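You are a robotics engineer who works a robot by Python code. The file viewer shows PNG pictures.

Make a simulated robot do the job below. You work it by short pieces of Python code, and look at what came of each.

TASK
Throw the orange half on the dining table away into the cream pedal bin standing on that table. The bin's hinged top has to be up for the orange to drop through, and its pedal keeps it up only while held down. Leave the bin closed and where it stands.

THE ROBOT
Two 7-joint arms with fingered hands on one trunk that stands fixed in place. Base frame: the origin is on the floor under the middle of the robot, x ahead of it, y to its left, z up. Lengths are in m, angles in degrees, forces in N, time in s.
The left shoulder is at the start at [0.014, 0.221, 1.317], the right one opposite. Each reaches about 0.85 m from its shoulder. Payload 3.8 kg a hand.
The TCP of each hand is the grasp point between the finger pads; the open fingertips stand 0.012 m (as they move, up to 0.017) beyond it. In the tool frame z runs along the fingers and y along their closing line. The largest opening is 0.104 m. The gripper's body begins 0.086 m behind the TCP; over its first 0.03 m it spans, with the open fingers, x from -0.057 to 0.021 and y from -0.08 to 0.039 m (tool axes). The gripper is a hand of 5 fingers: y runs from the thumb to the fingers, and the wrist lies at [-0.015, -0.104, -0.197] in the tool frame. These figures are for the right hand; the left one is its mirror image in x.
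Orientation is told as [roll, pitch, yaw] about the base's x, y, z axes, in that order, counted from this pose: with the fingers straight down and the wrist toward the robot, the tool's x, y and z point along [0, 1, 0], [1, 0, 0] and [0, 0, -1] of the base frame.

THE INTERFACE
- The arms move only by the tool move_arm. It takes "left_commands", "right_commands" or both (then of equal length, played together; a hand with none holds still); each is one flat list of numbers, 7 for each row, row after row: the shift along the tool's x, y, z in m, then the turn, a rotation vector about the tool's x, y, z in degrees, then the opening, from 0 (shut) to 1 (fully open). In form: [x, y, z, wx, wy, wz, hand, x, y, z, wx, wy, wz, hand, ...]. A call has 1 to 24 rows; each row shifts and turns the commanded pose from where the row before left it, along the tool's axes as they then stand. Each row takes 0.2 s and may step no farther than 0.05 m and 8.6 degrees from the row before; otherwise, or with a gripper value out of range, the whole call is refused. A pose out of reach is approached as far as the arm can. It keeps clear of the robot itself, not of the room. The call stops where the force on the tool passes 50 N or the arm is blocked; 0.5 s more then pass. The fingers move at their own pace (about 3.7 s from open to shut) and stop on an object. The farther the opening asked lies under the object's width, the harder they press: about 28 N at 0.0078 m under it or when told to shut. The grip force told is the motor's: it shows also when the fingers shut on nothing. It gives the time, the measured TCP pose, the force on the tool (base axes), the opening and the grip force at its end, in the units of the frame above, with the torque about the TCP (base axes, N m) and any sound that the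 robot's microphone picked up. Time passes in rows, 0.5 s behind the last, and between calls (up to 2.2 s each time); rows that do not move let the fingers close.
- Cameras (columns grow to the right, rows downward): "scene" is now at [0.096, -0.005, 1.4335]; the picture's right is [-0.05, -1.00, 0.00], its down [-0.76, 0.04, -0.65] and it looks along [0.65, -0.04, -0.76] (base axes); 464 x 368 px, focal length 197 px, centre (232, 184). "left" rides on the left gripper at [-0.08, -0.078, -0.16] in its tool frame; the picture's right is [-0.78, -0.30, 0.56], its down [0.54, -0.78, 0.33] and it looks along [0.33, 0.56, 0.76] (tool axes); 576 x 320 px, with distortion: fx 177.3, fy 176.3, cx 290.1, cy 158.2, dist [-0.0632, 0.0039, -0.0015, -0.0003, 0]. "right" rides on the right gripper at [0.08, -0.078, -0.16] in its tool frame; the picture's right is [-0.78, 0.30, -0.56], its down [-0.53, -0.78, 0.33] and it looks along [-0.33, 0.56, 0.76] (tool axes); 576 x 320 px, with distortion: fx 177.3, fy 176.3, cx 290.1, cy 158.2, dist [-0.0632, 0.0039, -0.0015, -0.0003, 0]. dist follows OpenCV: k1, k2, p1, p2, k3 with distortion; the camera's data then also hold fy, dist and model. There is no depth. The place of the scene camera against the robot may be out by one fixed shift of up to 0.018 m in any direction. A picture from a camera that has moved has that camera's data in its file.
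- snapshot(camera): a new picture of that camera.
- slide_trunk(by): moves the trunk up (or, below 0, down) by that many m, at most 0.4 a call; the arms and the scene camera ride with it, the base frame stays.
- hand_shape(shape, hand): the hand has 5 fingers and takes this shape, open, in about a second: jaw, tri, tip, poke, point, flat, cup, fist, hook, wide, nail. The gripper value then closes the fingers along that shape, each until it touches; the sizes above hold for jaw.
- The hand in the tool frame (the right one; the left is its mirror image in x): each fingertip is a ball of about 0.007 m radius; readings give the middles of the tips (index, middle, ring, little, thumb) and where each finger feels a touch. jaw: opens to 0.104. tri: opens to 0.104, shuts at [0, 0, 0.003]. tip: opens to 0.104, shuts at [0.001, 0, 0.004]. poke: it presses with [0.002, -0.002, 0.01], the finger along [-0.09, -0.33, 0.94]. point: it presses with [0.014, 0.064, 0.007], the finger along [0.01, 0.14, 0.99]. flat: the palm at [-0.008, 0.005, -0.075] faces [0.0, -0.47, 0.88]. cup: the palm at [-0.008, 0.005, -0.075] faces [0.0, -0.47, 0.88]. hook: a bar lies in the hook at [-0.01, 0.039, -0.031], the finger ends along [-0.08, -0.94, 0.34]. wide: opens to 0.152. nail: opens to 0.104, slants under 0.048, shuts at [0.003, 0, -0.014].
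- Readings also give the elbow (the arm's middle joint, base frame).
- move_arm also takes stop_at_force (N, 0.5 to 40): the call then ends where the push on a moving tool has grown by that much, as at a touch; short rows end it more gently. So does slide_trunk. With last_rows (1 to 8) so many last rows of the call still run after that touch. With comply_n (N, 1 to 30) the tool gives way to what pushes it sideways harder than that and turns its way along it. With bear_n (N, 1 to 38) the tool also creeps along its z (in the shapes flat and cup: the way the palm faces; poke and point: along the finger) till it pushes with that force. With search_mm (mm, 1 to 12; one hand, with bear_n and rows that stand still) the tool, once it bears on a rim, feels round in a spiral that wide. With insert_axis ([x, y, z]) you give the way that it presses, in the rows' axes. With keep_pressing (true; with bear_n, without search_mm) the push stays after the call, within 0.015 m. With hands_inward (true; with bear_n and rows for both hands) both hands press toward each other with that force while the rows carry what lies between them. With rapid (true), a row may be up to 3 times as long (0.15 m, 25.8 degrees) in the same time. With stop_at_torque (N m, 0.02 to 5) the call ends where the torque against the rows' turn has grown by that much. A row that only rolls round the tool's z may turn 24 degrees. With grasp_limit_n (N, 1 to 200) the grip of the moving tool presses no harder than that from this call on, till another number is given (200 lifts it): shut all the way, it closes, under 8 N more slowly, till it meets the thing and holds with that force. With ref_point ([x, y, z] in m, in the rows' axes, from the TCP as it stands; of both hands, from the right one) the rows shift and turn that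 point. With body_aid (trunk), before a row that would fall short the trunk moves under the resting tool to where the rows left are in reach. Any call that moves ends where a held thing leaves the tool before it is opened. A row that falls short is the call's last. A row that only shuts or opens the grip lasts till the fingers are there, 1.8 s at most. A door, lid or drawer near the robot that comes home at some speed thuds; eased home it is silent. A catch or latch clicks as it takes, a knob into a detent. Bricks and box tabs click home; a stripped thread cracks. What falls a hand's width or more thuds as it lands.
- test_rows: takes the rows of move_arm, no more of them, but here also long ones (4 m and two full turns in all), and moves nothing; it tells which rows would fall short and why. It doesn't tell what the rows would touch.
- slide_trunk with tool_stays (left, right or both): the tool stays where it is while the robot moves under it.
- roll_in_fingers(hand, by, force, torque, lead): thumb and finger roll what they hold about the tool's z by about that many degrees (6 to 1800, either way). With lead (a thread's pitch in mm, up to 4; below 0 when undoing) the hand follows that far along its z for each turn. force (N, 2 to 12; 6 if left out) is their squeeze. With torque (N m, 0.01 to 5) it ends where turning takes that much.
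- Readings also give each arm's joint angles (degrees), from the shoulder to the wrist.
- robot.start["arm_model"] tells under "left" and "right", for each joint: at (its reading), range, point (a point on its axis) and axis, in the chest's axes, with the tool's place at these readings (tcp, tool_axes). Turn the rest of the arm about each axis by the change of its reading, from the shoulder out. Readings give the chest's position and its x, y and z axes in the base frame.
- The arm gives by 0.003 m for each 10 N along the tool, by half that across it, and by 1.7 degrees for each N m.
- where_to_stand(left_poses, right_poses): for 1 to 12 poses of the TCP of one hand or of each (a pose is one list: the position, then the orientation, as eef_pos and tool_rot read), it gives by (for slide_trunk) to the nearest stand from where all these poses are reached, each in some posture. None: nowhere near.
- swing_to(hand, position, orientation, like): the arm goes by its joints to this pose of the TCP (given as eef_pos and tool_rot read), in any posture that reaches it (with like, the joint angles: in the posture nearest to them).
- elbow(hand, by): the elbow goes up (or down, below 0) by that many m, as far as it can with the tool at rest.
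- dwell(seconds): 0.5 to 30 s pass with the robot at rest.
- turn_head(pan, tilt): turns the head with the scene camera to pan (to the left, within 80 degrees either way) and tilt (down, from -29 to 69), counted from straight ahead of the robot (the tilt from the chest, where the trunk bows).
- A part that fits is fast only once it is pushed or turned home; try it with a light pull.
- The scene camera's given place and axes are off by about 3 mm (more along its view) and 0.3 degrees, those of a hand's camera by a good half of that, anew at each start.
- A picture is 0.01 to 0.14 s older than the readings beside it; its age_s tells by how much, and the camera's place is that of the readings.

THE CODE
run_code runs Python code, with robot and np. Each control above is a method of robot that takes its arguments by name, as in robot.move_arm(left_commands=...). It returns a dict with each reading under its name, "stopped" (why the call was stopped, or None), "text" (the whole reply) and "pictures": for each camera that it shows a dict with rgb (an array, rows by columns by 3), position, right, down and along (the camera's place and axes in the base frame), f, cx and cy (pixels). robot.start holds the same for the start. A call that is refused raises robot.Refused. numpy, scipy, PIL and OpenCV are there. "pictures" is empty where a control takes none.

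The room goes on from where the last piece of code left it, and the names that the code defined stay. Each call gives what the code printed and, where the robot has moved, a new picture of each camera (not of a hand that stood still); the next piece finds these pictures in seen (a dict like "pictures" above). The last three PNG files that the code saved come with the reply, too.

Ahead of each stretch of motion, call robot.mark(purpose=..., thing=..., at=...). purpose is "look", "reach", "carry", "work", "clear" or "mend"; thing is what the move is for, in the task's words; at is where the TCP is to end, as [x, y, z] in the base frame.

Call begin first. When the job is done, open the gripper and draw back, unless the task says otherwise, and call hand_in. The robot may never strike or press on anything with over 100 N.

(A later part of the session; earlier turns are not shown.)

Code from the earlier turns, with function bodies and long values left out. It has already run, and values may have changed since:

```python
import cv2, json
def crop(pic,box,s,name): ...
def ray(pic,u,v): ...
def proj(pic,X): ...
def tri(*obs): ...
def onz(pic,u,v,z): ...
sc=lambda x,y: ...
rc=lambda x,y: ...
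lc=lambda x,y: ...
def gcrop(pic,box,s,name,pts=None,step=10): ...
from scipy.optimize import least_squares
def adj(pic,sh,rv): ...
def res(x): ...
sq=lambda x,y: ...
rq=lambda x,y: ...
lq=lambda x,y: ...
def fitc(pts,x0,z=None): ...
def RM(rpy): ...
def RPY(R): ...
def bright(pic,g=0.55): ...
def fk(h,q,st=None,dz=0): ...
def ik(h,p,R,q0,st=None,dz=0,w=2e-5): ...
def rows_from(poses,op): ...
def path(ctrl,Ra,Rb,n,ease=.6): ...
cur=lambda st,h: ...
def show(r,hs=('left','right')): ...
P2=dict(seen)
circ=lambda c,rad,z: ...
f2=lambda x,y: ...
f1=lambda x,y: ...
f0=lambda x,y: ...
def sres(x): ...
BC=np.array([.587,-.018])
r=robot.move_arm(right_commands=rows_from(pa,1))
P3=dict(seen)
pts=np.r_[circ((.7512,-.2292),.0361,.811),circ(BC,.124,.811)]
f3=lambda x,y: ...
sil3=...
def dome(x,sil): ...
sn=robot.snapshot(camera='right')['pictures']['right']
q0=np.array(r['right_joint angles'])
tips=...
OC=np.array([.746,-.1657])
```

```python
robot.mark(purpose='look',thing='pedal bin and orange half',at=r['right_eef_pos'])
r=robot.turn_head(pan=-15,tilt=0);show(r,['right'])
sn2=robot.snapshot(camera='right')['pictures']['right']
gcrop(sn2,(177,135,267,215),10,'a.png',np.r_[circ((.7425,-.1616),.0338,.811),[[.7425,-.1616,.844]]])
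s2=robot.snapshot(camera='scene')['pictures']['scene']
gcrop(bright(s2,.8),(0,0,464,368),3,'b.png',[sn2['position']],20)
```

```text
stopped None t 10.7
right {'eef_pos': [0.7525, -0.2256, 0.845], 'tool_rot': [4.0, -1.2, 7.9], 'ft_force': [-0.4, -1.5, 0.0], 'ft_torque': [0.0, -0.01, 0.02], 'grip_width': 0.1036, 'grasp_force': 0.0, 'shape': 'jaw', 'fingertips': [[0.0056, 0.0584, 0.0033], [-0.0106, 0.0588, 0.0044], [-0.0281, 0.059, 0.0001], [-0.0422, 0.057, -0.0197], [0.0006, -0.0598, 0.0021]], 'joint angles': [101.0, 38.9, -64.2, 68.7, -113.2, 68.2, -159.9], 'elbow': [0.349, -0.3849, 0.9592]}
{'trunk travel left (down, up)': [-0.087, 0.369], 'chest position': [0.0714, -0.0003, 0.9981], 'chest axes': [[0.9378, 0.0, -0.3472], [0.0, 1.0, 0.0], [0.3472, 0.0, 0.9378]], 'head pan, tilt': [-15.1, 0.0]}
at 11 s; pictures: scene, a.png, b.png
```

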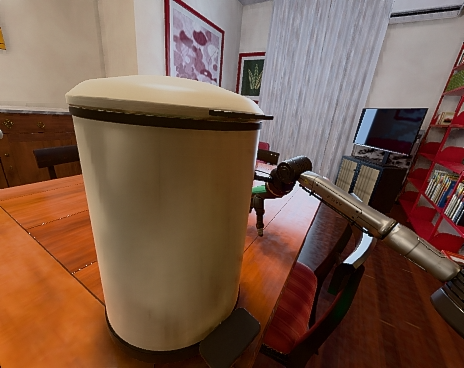

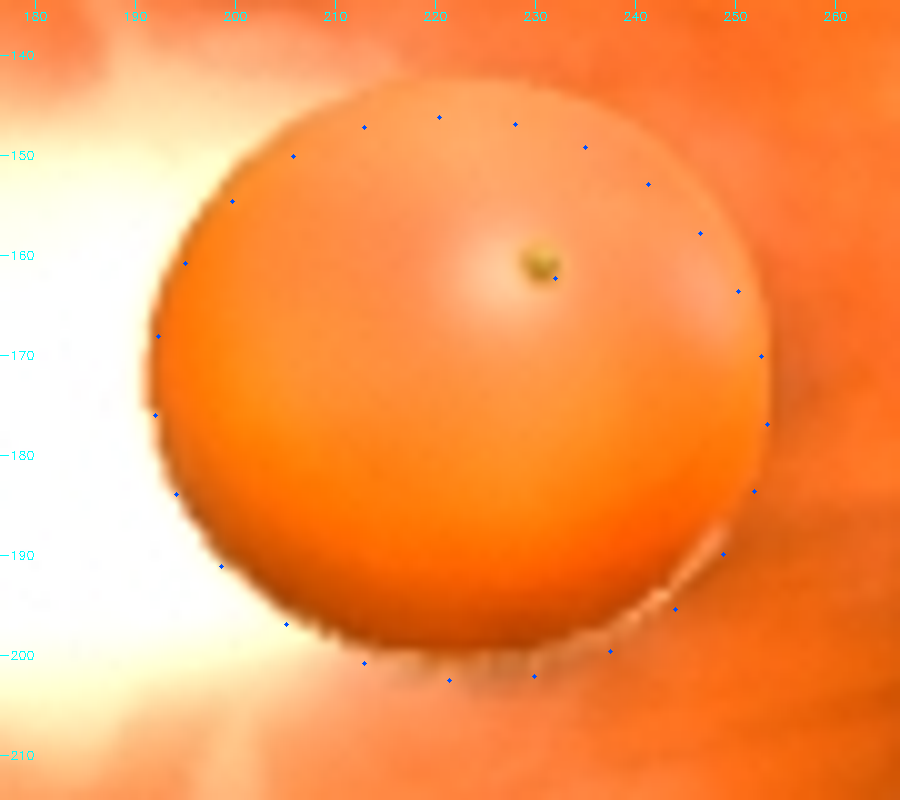

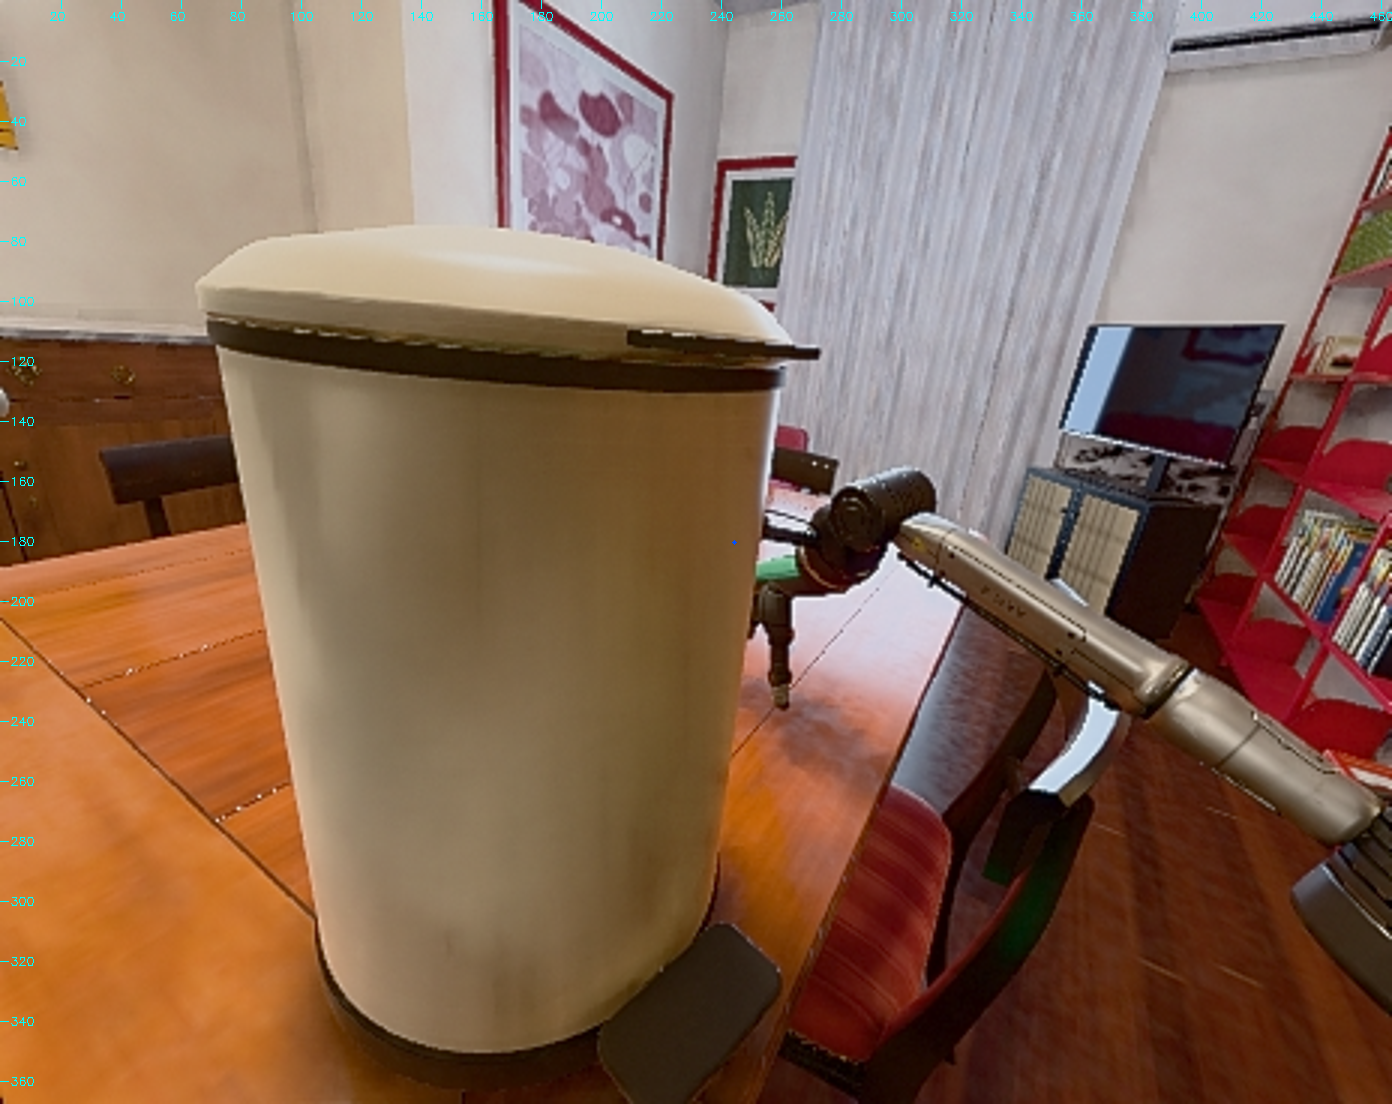

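```python
sn3=robot.snapshot(camera='right')['pictures']['right']
def stem(pic,u,v,w=12):
    a=cv2.GaussianBlur(pic['rgb'][v-w:v+w,u-w:u+w,0].astype(float),(0,0),.8);m=np.clip(np.median(a)-a-15,0,None)
    yy,xx=np.mgrid[v-w:v+w,u-w:u+w];return (m*xx).sum()/m.sum(),(m*yy).sum()/m.sum()
for pic in(P3['right'],sn,sn2,sn3):
    s=stem(pic,232,162);print(np.round(s,1),onz(pic,*s,.844))
# wall silhouettes
s2a=adj(s2,np.array([.0058,.0054,-.0023]),[0,0,.3])
W=[(sn,93/3,2/3),(sn,200/3,200/3),(sn,280/3,340/3),(P2['right'],47,1),(P2['right'],85,80),(P2['right'],118,141),(P2['left'],324,100),(P2['left'],380,182),(P2['left'],560,63),(P2['left'],525,148),(s2a,220/3,360/3),(s2a,314/3,900/3),(s2a,779/3,400/3),(s2a,720/3,850/3)]
def wres(x):
    out=[]
    for ob in W:
        p,d=ray(*ob);d=d[:2]/np.linalg.norm(d[:2]);v=x[:2]-p[:2];out.append(abs(d[0]*v[1]-d[1]*v[0])-x[2])
    return out
o=least_squares(wres,[.587,-.018,.12]);print(o.x.round(4),np.round(o.fun,4));BC=o.x[:2];BR=o.x[2]
OC=onz(sn3,*stem(sn3,232,162),.844)[:2]
p,R=cur(r,'right')
for rp in([24,-7,15],[25,-8,14],[26,-8,15],[23,-8,17]):
    Rg=RM(rp);pg=np.r_[OC,.825];pg[:2]-=(Rg@[-.008,0,.007])[:2]
    pa=path([p,[pg[0],pg[1]-.02,.86],pg],R,Rg,8)
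    print(rp,pg,robot.test_rows(right_commands=rows_from(pa,1))['text'])
    print([float(round(np.linalg.norm((a+b@[.08,-.078,-.16])[:2]-BC)-BR,3)) for a,b in pa],(tips@Rg.T)[:,2].round(4))
```

```text
[235.5 164.9] [ 0.7427 -0.1657  0.844 ]
[232.2 162.6] [ 0.7424 -0.1617  0.844 ]
[230.7 161.4] [ 0.7424 -0.16    0.844 ]
[230.7 161.3] [ 0.7425 -0.1599  0.844 ]
[ 0.5863 -0.0191  0.1212] [-0.0004  0.      0.0002 -0.0007 -0.      0.0008  0.0002  0.0015 -0.0002
  0.0013 -0.0008 -0.0012 -0.0008  0.    ]
[24, -7, 15] [ 0.74020954 -0.15589515  0.825     ] every row is in reach
right fingertips at the last pose, as now bent (base frame): [[0.794, -0.135, 0.833], [0.8, -0.149, 0.825], [0.805, -0.165, 0.822], [0.807, -0.187, 0.833], [0.683, -0.171, 0.817]]
[0.047, 0.045, 0.044, 0.041, 0.039, 0.038, 0.039, 0.041, 0.043] [-0.0003 -0.0077 -0.011  -0.0013 -0.0112]
[25, -8, 14] [ 0.74014837 -0.15606279  0.825     ] every row is in reach
right fingertips at the last pose, as now bent (base frame): [[0.794, -0.136, 0.834], [0.8, -0.15, 0.826], [0.804, -0.166, 0.823], [0.806, -0.188, 0.833], [0.683, -0.17, 0.816]]
[0.047, 0.046, 0.044, 0.042, 0.04, 0.039, 0.04, 0.042, 0.045] [ 0.0006 -0.007  -0.0107 -0.0013 -0.0119]
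[26, -8, 15] [ 0.74011599 -0.15627164  0.825     ] every row is in reach
right fingertips at the last pose, as now bent (base frame): [[0.793, -0.135, 0.834], [0.799, -0.149, 0.826], [0.804, -0.165, 0.822], [0.807, -0.187, 0.832], [0.683, -0.171, 0.816]]
[0.047, 0.046, 0.045, 0.043, 0.042, 0.042, 0.044, 0.047, 0.05] [ 0.0007 -0.0071 -0.0111 -0.0021 -0.0118]
[23, -8, 17] [ 0.73987303 -0.15586272  0.825     ] every row is in reach
right fingertips at the last pose, as now bent (base frame): [[0.793, -0.133, 0.834], [0.799, -0.147, 0.826], [0.804, -0.163, 0.823], [0.807, -0.184, 0.835], [0.684, -0.173, 0.816]]
[0.047, 0.045, 0.043, 0.041, 0.039, 0.038, 0.039, 0.041, 0.043] [ 0.0003 -0.0068 -0.0099  0.0002 -0.012 ]
at 11 s; pictures: scene
```

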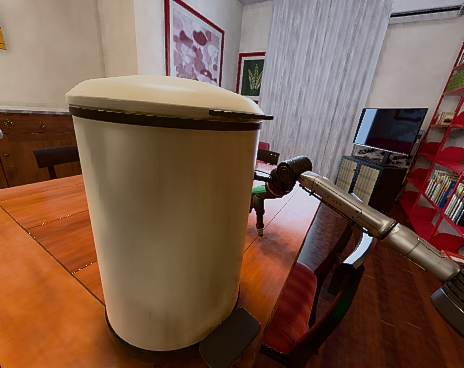

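```python
Rg=RM([26,-7,15]);pg=np.r_[OC,.838];pg[:2]-=(Rg@[-.008,0,.007])[:2]
p,R=cur(r,'right')
pa=path([p,[.746,-.19,.858],pg],R,Rg,7)
rot=path([p,pg],R,Rg,6)+[(pg,Rg)]
pa=[(a[0],b[1]) for a,b in zip(pa,rot)]
print([float(round(np.linalg.norm((a+b@[.08,-.078,-.16])[:2]-BC)-BR,3)) for a,b in pa])
robot.mark(purpose='reach',thing='orange half',at=[float(pg[0]),float(pg[1]),.828])
r=robot.move_arm(right_commands=rows_from(pa,[1,1,1,1,1,.94,.88]));show(r,['right'])
s4=robot.snapshot(camera='right')['pictures']['right']
gcrop(s4,(200,120,340,280),6,'a.png',np.r_[circ(OC,.0338,.811),[[*OC,.844]]])
```

```text
[0.047, 0.048, 0.05, 0.053, 0.055, 0.057, 0.056, 0.05]
stopped None t 12.6
right {'eef_pos': [0.7413, -0.1563, 0.8392], 'tool_rot': [26.0, -7.2, 15.3], 'ft_force': [0.1, 0.3, -0.5], 'ft_torque': [0.01, 0.01, -0.01], 'grip_width': 0.0925, 'grasp_force': 0.1, 'shape': 'jaw', 'fingertips': [[0.006, 0.0512, 0.0044], [-0.011, 0.0518, 0.0038], [-0.0269, 0.0539, -0.0002], [-0.044, 0.0527, -0.0169], [-0.0007, -0.044, 0.0049]], 'joint angles': [90.8, 39.0, -54.7, 69.9, -95.2, 57.5, -167.7], 'elbow': [0.3421, -0.3846, 0.9209]}
{"right joints allow a turn about the tool's z of": [100.0, 0.0], 'trunk travel left (down, up)': [-0.087, 0.369], 'chest position': [0.0714, -0.0003, 0.9981], 'chest axes': [[0.9378, 0.0, -0.3472], [0.0, 1.0, 0.0], [0.3472, 0.0, 0.9378]], 'head pan, tilt': [-15.1, 0.0]}
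at 13 s; pictures: scene, right, a.png
```

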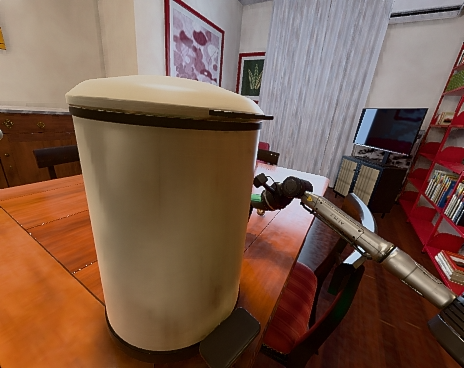

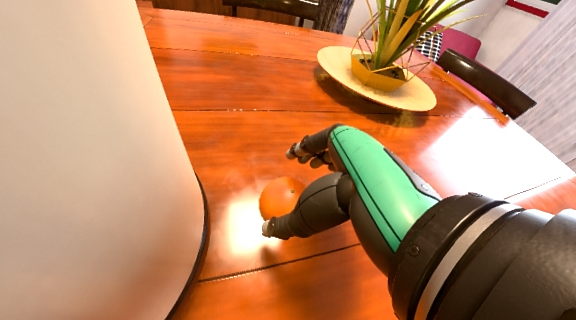

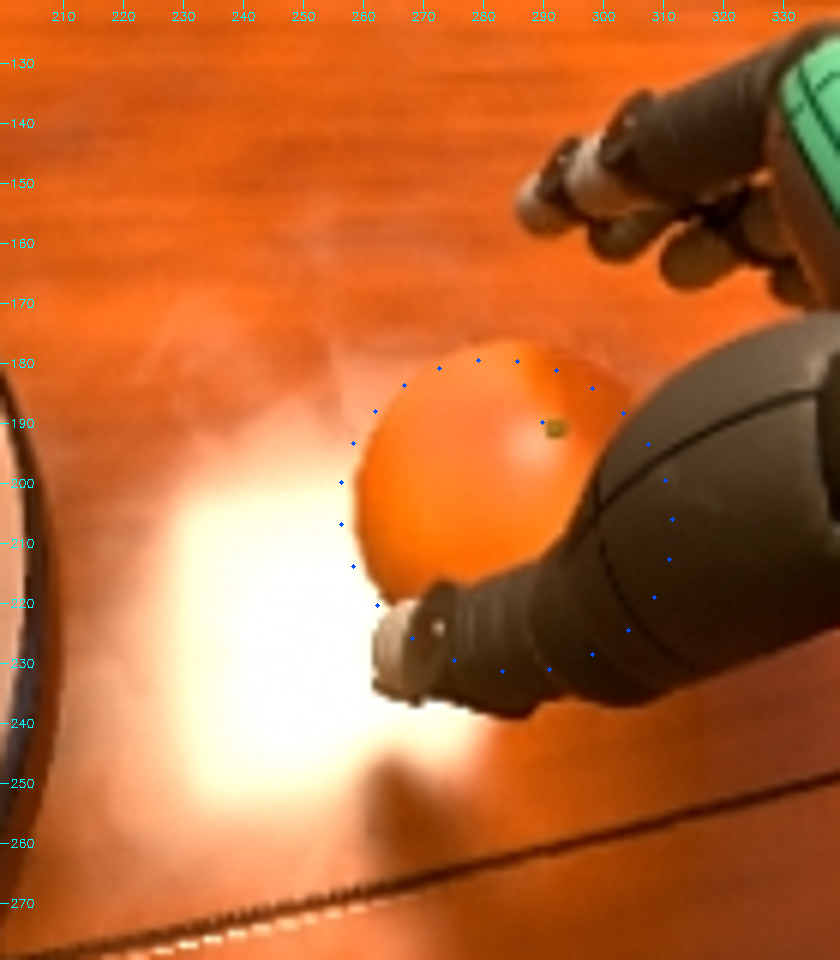

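```python
print(onz(s4,292,191,.844),onz(s4,292,191,.838),tri((s4,292,191),(sn3,230.7,161.3)))
p,R=cur(r,'right')
sh=np.array([-.002,-.002,0])
ps=[p,p+sh+[0,0,-.003]]+[p+sh+[0,0,-.003-.002*i] for i in range(1,11)]
r=robot.move_arm(right_commands=rows_from([(a,R) for a in ps],.88),stop_at_force=3);show(r,['right'])
p,R=cur(r,'right');print((np.array(r['right_fingertips'])@R.T+p).round(4))
s4=robot.snapshot(camera='right')['pictures']['right']
gcrop(s4,(200,120,340,280),6,'a.png',np.r_[circ(OC,.0338,.811),[[*OC,.844]]])
```

```text
[ 0.7427 -0.1624  0.844 ] [ 0.7463 -0.1617  0.838 ] (array([ 0.7478, -0.1604,  0.8344]), [0.0011, 0.0011])
stopped None t 15.3
right {'eef_pos': [0.7381, -0.159, 0.8161], 'tool_rot': [26.0, -7.2, 15.3], 'ft_force': [-0.1, 0.7, 0.3], 'ft_torque': [-0.02, 0.0, 0.01], 'grip_width': 0.0936, 'grasp_force': 0.1, 'shape': 'jaw', 'fingertips': [[0.0061, 0.0533, 0.0033], [-0.0113, 0.0537, 0.004], [-0.0269, 0.0539, -0.0002], [-0.0425, 0.0516, -0.0159], [0.0002, -0.0551, 0.0031]], 'joint angles': [88.1, 40.0, -54.8, 71.0, -95.2, 55.3, -168.5], 'elbow': [0.3359, -0.3883, 0.9098]}
{"right joints allow a turn about the tool's z of": [100.0, 0.0], 'trunk travel left (down, up)': [-0.087, 0.369], 'chest position': [0.0714, -0.0003, 0.9981], 'chest axes': [[0.9378, 0.0, -0.3472], [0.0, 1.0, 0.0], [0.3472, 0.0, 0.9378]], 'head pan, tilt': [-15.1, 0.0]}
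[[ 0.7873 -0.1384  0.8225]
 [ 0.7927 -0.1528  0.8143]
 [ 0.7975 -0.1679  0.8113]
 [ 0.7999 -0.1889  0.8183]
 [ 0.6853 -0.1719  0.8065]]
at 15 s; pictures: scene, right, a.png
```

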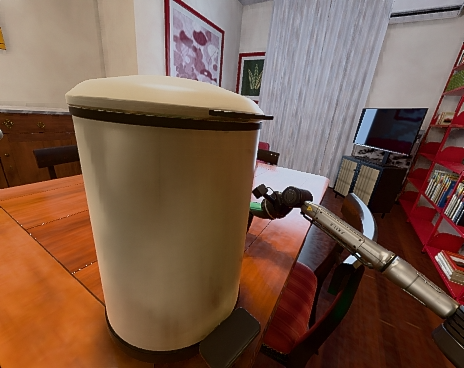

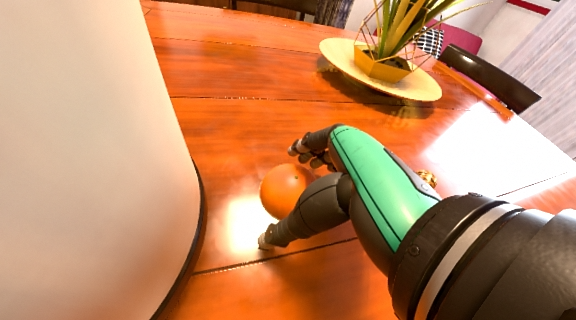

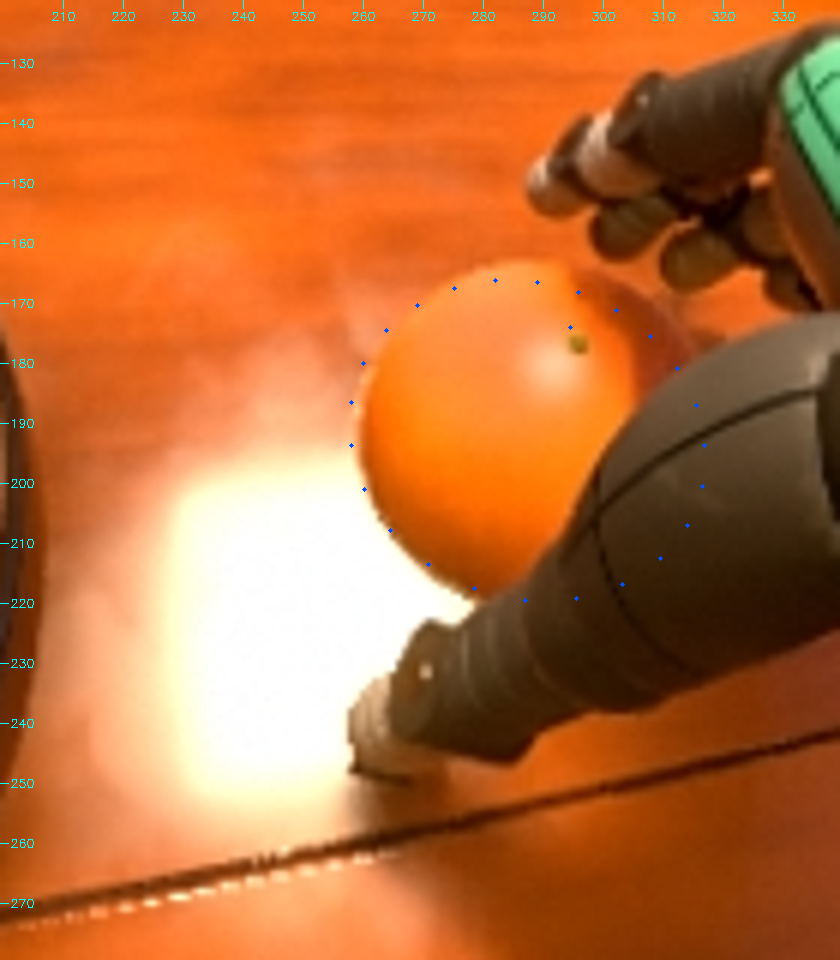

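```python
X,e=tri((s4,296,176.7),(sn3,230.7,161.3));print(X,e,onz(s4,296,176.7,.831),onz(sn3,230.7,161.3,.831))
OC=(onz(s4,296,176.7,.831)[:2]+onz(sn3,230.7,161.3,.831)[:2])/2
p,R=cur(r,'right')
Rg=RM([26,-5.8,14.5]);pg=np.r_[OC,p[2]];pg[:2]-=(Rg@[-.007,0,.004])[:2];print(pg)
ps=[(p,R),((p+pg)/2,Rg),(pg,Rg)]+[(pg+[0,0,-.0015*i],Rg) for i in range(1,9)]
r=robot.move_arm(right_commands=rows_from(ps,.88),stop_at_force=3);show(r,['right'])
p,R=cur(r,'right');print((np.array(r['right_fingertips'])@R.T+p).round(4))
s5=robot.snapshot(camera='right')['pictures']['right']
gcrop(s5,(200,120,340,280),6,'a.png',np.r_[circ(OC,.036,.797),[[*OC,.831]]])
```

```text
[ 0.7484 -0.1602  0.8327] [0.0009, 0.0009] [ 0.75   -0.1607  0.831 ] [ 0.7488 -0.1593  0.831 ]
[ 0.74761179 -0.15577508  0.8161    ]
stopped stopped in row 10 (right hand): the force on the tool changed by as much as was asked; the commanded pose now lies on the row's line, as far along as the tool got t 17.9
right {'eef_pos': [0.7474, -0.156, 0.8073], 'tool_rot': [26.0, -5.4, 14.6], 'ft_force': [-0.1, -0.4, 2.0], 'ft_torque': [-0.02, 0.05, -0.02], 'grip_width': 0.0893, 'grasp_force': 0.1, 'shape': 'jaw', 'fingertips': [[0.0061, 0.0533, 0.0033], [-0.0113, 0.0537, 0.004], [-0.0269, 0.0539, -0.0002], [-0.0425, 0.0516, -0.0159], [0.0004, -0.0548, 0.0019]], 'touch': [None, None, None, None, [-0.0056, -0.06, 0.0089]], 'joint angles': [89.3, 37.2, -55.7, 66.5, -95.7, 56.1, -168.9], 'elbow': [0.3468, -0.3767, 0.9103]}
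{"right joints allow a turn about the tool's z of": [90.0, 0.0], 'trunk travel left (down, up)': [-0.087, 0.369], 'chest position': [0.0712, -0.0002, 0.9981], 'chest axes': [[0.9378, 0.0, -0.3471], [0.0, 1.0, -0.0001], [0.3471, 0.0001, 0.9378]], 'head pan, tilt': [-15.1, 0.0], 'stopped in row 10 (right hand)': "the force on the tool changed by as much as was asked; the commanded pose now lies on the row's line, as far along as the tool got"}
[[ 0.797  -0.1359  0.812 ]
 [ 0.802  -0.1505  0.8038]
 [ 0.8065 -0.1657  0.8008]
 [ 0.8089 -0.1867  0.8078]
 [ 0.6944 -0.1686  0.8006]]
at 18 s; pictures: scene, right, a.png
```

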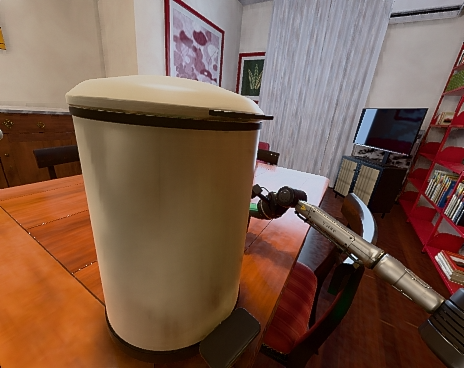

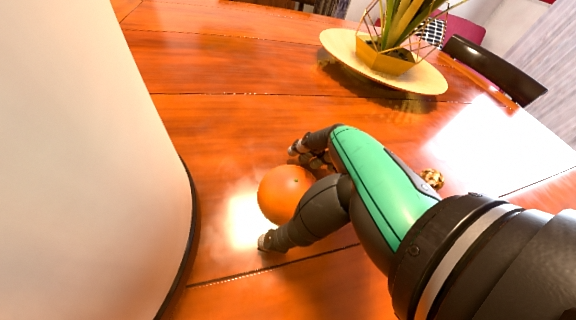

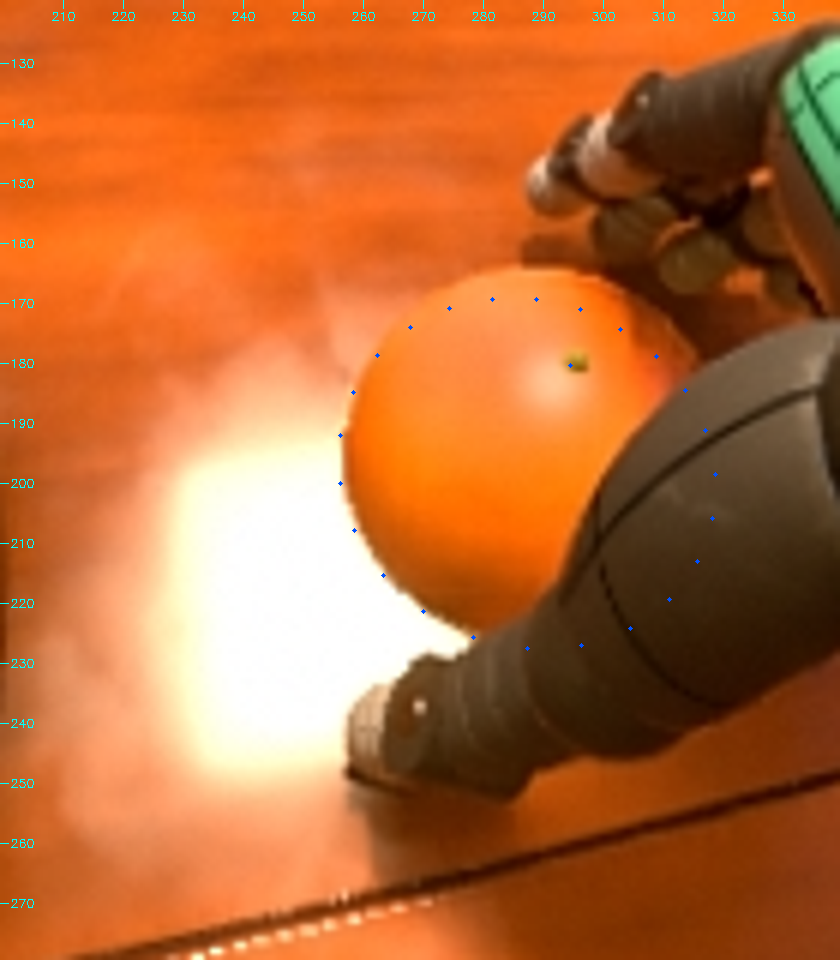

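```python
p,R=cur(r,'right')
pu=p+[0,0,.0022]
r=robot.move_arm(right_commands=rows_from([(p,R),(pu,R),(pu,R),(pu,R),(pu,R)],[.8,0,0,0]),grasp_limit_n=10);show(r,['right'])
p,R=cur(r,'right');print((np.array(r['right_fingertips'])@R.T+p).round(4))
s5=robot.snapshot(camera='right')['pictures']['right']
gcrop(s5,(200,120,340,280),6,'a.png',np.r_[circ(OC,.036,.797),[[*OC,.831]]])
```

```text
stopped None t 21.1
right {'eef_pos': [0.7469, -0.1564, 0.8087], 'tool_rot': [26.0, -5.6, 14.5], 'ft_force': [0.3, -0.1, 0.2], 'mean force': [0.18, 0.17, 0.34], 'ft_torque': [0.0, -0.02, 0.01], 'grip_width': 0.0573, 'grasp_force': 9.6, 'shape': 'jaw', 'fingertips': [[0.0064, 0.0298, 0.0043], [-0.0107, 0.0381, 0.0044], [-0.0266, 0.0361, 0.0003], [-0.043, 0.0308, -0.012], [-0.0003, -0.0384, 0.0031]], 'touch': [[0.0038, 0.0263, 0.0047], [-0.0119, 0.0323, 0.0059], [-0.0259, 0.0302, 0.001], None, [-0.0017, -0.0341, 0.0053]], 'joint angles': [89.4, 37.2, -55.7, 66.7, -95.8, 56.1, -168.7], 'elbow': [0.3468, -0.3767, 0.9103]}
{"right joints allow a turn about the tool's z of": [90.0, 0.0], 'trunk travel left (down, up)': [-0.087, 0.369], 'chest position': [0.0714, -0.0003, 0.9981], 'chest axes': [[0.9378, 0.0, -0.3473], [0.0, 1.0, 0.0], [0.3473, 0.0, 0.9378]], 'head pan, tilt': [-15.1, 0.0]}
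[[ 0.7738 -0.1416  0.8106]
 [ 0.7864 -0.1541  0.8038]
 [ 0.7888 -0.1701  0.8003]
 [ 0.7883 -0.191   0.8037]
 [ 0.7099 -0.1648  0.802 ]]
at 21 s; pictures: scene, right, a.png
```

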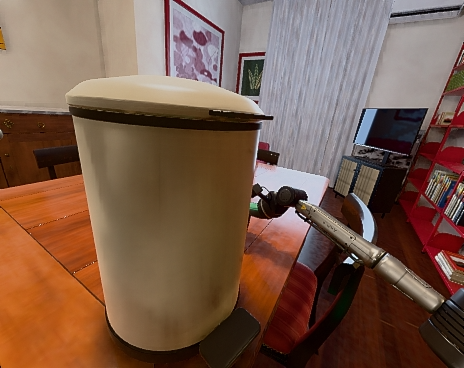

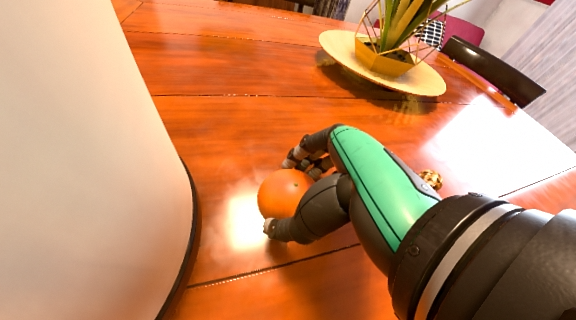

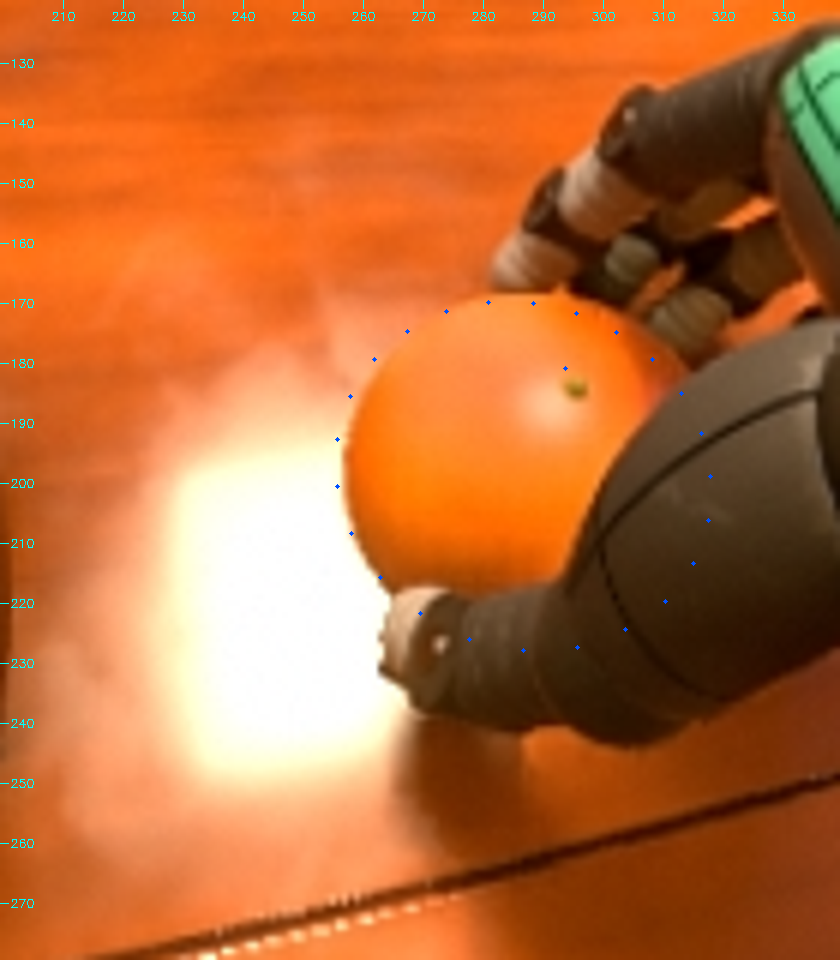

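```python
p,R=cur(r,'right')
pa=path([p,p+[0,0,.06],[.70,-.26,.90]],R,RM([22,-6,14]),10,ease=.9)
kw=dict(right_commands=rows_from(pa,0));t=robot.test_rows(**kw)['text'];print(t)
print([float(round(np.linalg.norm((a+b@[.08,-.078,-.16])[:2]-BC)-BR,3)) for a,b in pa])
if t.startswith('every'):
    robot.mark(purpose='carry',thing='orange half',at=[.70,-.26,.90])
    r=robot.move_arm(**kw);show(r,['right'])
    s5=robot.snapshot(camera='right')['pictures']['right']
    gcrop(s5,(200,120,340,280),6,'a.png')
```

```text
every row is in reach
right fingertips at the last pose, as now bent (base frame): [[0.728, -0.246, 0.902], [0.74, -0.259, 0.896], [0.742, -0.275, 0.894], [0.741, -0.294, 0.898], [0.663, -0.268, 0.893]]
[0.052, 0.052, 0.052, 0.056, 0.064, 0.076, 0.09, 0.104, 0.116, 0.125, 0.13]
stopped stopped in row 5 (right hand): the held thing left the tool; the commanded pose is now the measured one t 22.3
right {'eef_pos': [0.7369, -0.179, 0.8576], 'tool_rot': [24.9, -5.5, 14.5], 'ft_force': [0.0, 0.8, 0.2], 'ft_torque': [0.01, 0.03, 0.04], 'grip_width': 0.0241, 'grasp_force': 0.1, 'shape': 'jaw', 'fingertips': [[0.0058, 0.0136, 0.0042], [-0.0107, 0.0241, 0.0044], [-0.0276, 0.0283, 0.0003], [-0.0432, 0.0183, -0.0122], [-0.0001, -0.0213, 0.0032]], 'joint angles': [93.2, 40.8, -54.4, 69.9, -95.0, 61.6, -167.1], 'elbow': [0.3395, -0.395, 0.9325]}
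{"right joints allow a turn about the tool's z of": [100.0, 0.0], 'trunk travel left (down, up)': [-0.087, 0.369], 'chest position': [0.0711, -0.0005, 0.9981], 'chest axes': [[0.9379, 0.0001, -0.3469], [0.0, 1.0, 0.0002], [0.3469, -0.0002, 0.9379]], 'head pan, tilt': [-15.1, 0.0], 'stopped in row 5 (right hand)': 'the held thing left the tool; the commanded pose is now the measured one'}
at 22 s; pictures: scene, right, a.png
```

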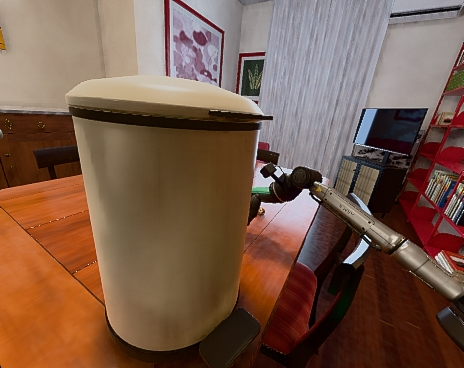

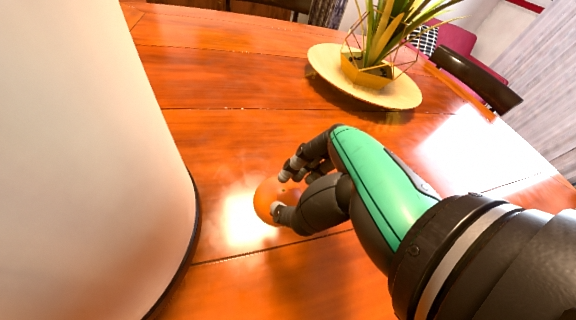

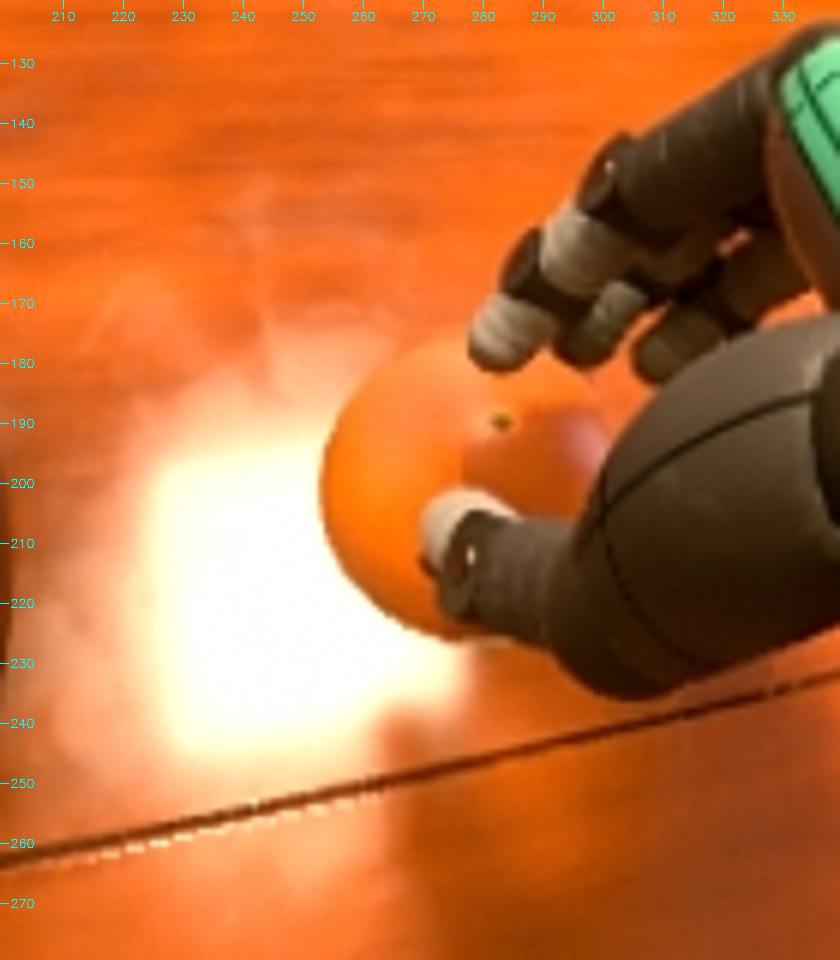

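```python
TZ=.7915
print(r['text'].splitlines()[-3:])
s6=robot.snapshot(camera='right')['pictures']['right']
gcrop(s6,(235,160,315,240),12,'a.png')
print('now',onz(s5,283,190,.827),'before',onz(sn3,230.7,161.3,.827),onz(s4,296,176.7,.827))
print('edge',[onz(P2['right'],*a,TZ) for a in[(150,307),(230,268),(412,165)]],[onz(*a,TZ) for a in(rq(450,815),rq(750,735),rq(1050,655))])
sc6=robot.snapshot(camera='scene')['pictures']['scene']
gcrop(bright(sc6,.7),(230,140,400,300),6,'b.png')
gcrop(bright(P2['scene'],.8),(305,0,345,25),24,'c.png')
```

```text
['chest axes: [[0.9379, 0.0001, -0.3469], [0.0, 1.0, 0.0002], [0.3469, -0.0002, 0.9379]]', 'head pan, tilt: [-15.1, 0.0]', 'stopped in row 5 (right hand): the held thing left the tool; the commanded pose is now the measured one']
now [ 0.7523 -0.1706  0.827 ] before [ 0.7507 -0.1591  0.827 ] [ 0.7528 -0.1601  0.827 ]
edge [array([ 0.5372, -0.2154,  0.7915]), array([ 0.6121, -0.2932,  0.7915]), array([ 1.1666, -0.8551,  0.7915])] [array([ 0.4206, -0.1027,  0.7915]), array([ 0.5713, -0.2496,  0.7915]), array([ 0.7879, -0.462 ,  0.7915])]
at 23 s; pictures: a.png, b.png, c.png
```

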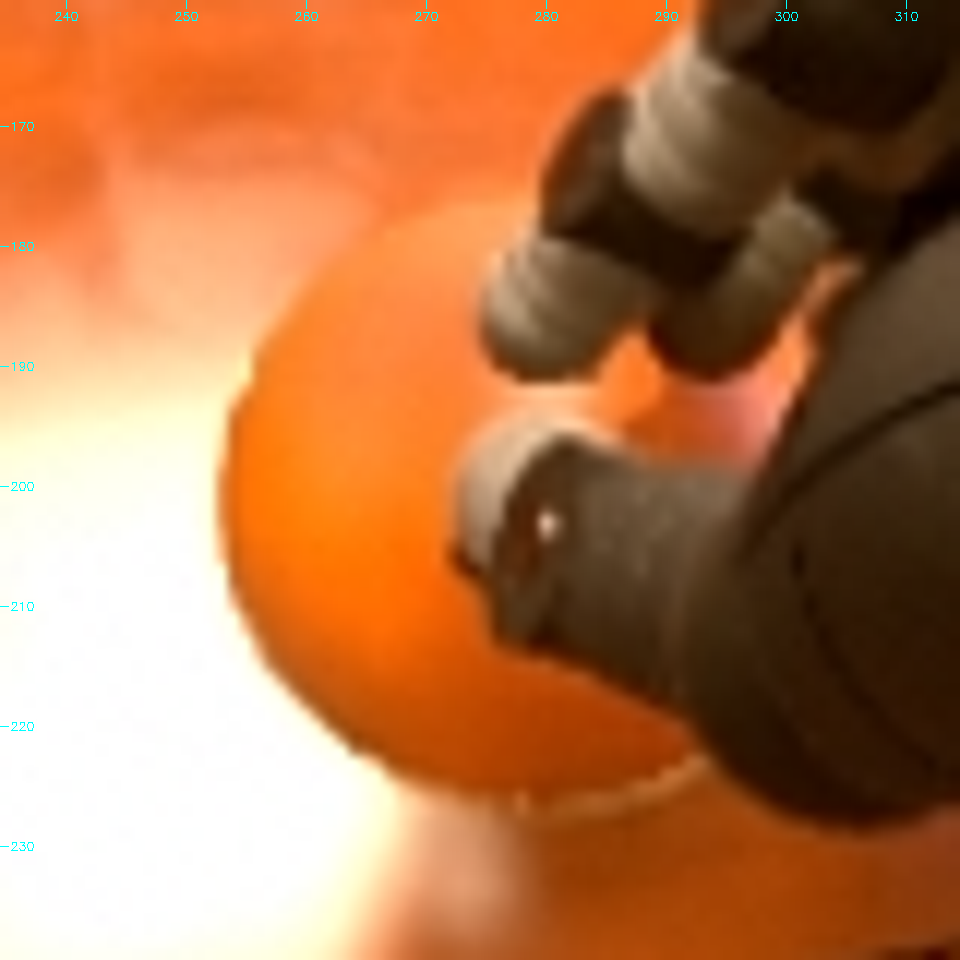

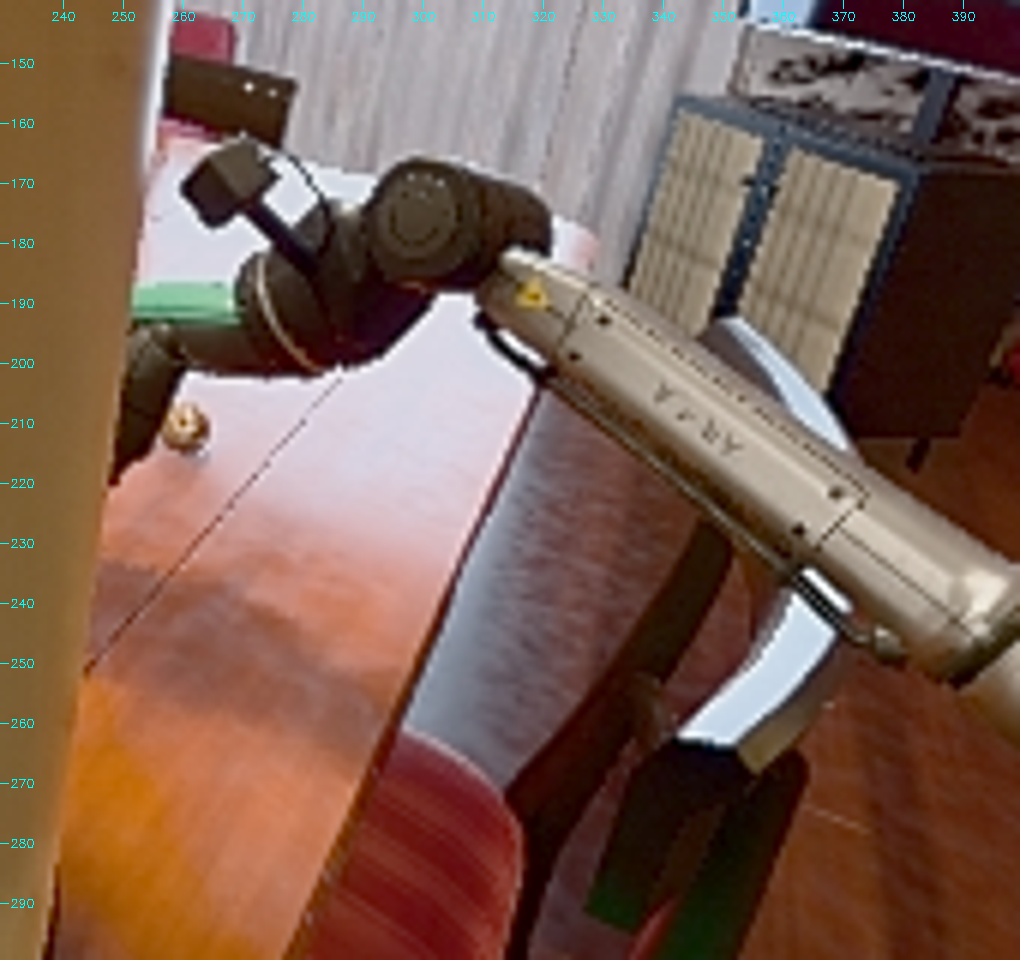

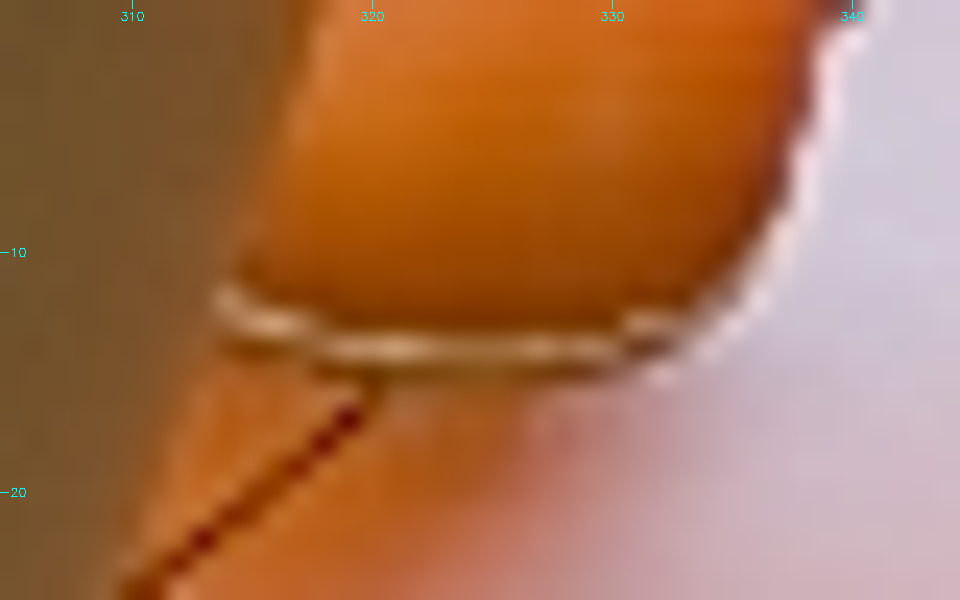

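```python
OC=np.array([.7515,-.1706])
p,R=cur(r,'right')
Rg=RM([18,-3,16]);pg=np.r_[OC,.8075];pg[:2]-=(Rg@[-.006,0,.004])[:2]
pa=path([p,[pg[0],pg[1],.848]],R,Rg,10)+path([[pg[0],pg[1],.848],pg],Rg,Rg,8)[1:]
print([float(round(np.linalg.norm((a+b@[.08,-.078,-.16])[:2]-BC)-BR,3)) for a,b in pa])
print('thumb corner z',(pg+Rg@[-0.0056,-0.06,0.0101])[2])
kw=dict(right_commands=rows_from(pa,.88));t=robot.test_rows(**kw)['text'];print(t)
if t.startswith('every'):
    robot.mark(purpose='mend',thing='orange half',at=[float(x) for x in pg])
    r=robot.move_arm(right_commands=rows_from(pa[:11],.88));print(r['right_grip_width'])
    if r['right_grip_width']<.07: r=robot.dwell(seconds=.7);print(r['right_grip_width'])
    if r['right_grip_width']>=.07:
        r=robot.move_arm(right_commands=rows_from(pa[10:],.88),stop_at_force=3)
    show(r,['right'])
    s5=robot.snapshot(camera='right')['pictures']['right']
    gcrop(s5,(200,120,340,280),6,'a.png',np.r_[circ(OC,.037,TZ),[[*OC,.827]]])
```

```text
[0.066, 0.065, 0.063, 0.06, 0.057, 0.054, 0.05, 0.047, 0.045, 0.043, 0.042, 0.042, 0.042, 0.042, 0.042, 0.042, 0.042, 0.042, 0.042]
thumb corner z 0.7930392124638388
every row is in reach
right fingertips at the last pose, as now bent (base frame): [[0.751, -0.158, 0.806], [0.763, -0.172, 0.802], [0.772, -0.186, 0.801], [0.768, -0.207, 0.807], [0.739, -0.168, 0.805]]
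0.0912
stopped None t 28.2
right {'eef_pos': [0.7498, -0.1644, 0.8075], 'tool_rot': [17.9, -3.2, 16.1], 'ft_force': [-0.4, 0.7, 0.4], 'ft_torque': [0.02, -0.02, -0.02], 'grip_width': 0.0912, 'grasp_force': 0.0, 'shape': 'jaw', 'fingertips': [[0.006, 0.0529, 0.0039], [-0.0111, 0.053, 0.0043], [-0.0279, 0.0528, 0.0002], [-0.0426, 0.0535, -0.0172], [0.0, -0.054, 0.0035]], 'joint angles': [93.4, 35.8, -59.2, 65.2, -100.8, 60.0, -168.9], 'elbow': [0.3529, -0.3712, 0.9256]}
{"right joints allow a turn about the tool's z of": [90.0, 0.0], 'trunk travel left (down, up)': [-0.087, 0.369], 'chest position': [0.0714, -0.0003, 0.9981], 'chest axes': [[0.9378, 0.0, -0.3472], [0.0, 1.0, 0.0], [0.3472, 0.0, 0.9378]], 'head pan, tilt': [-15.1, 0.0]}
at 28 s; pictures: scene, right, a.png
```

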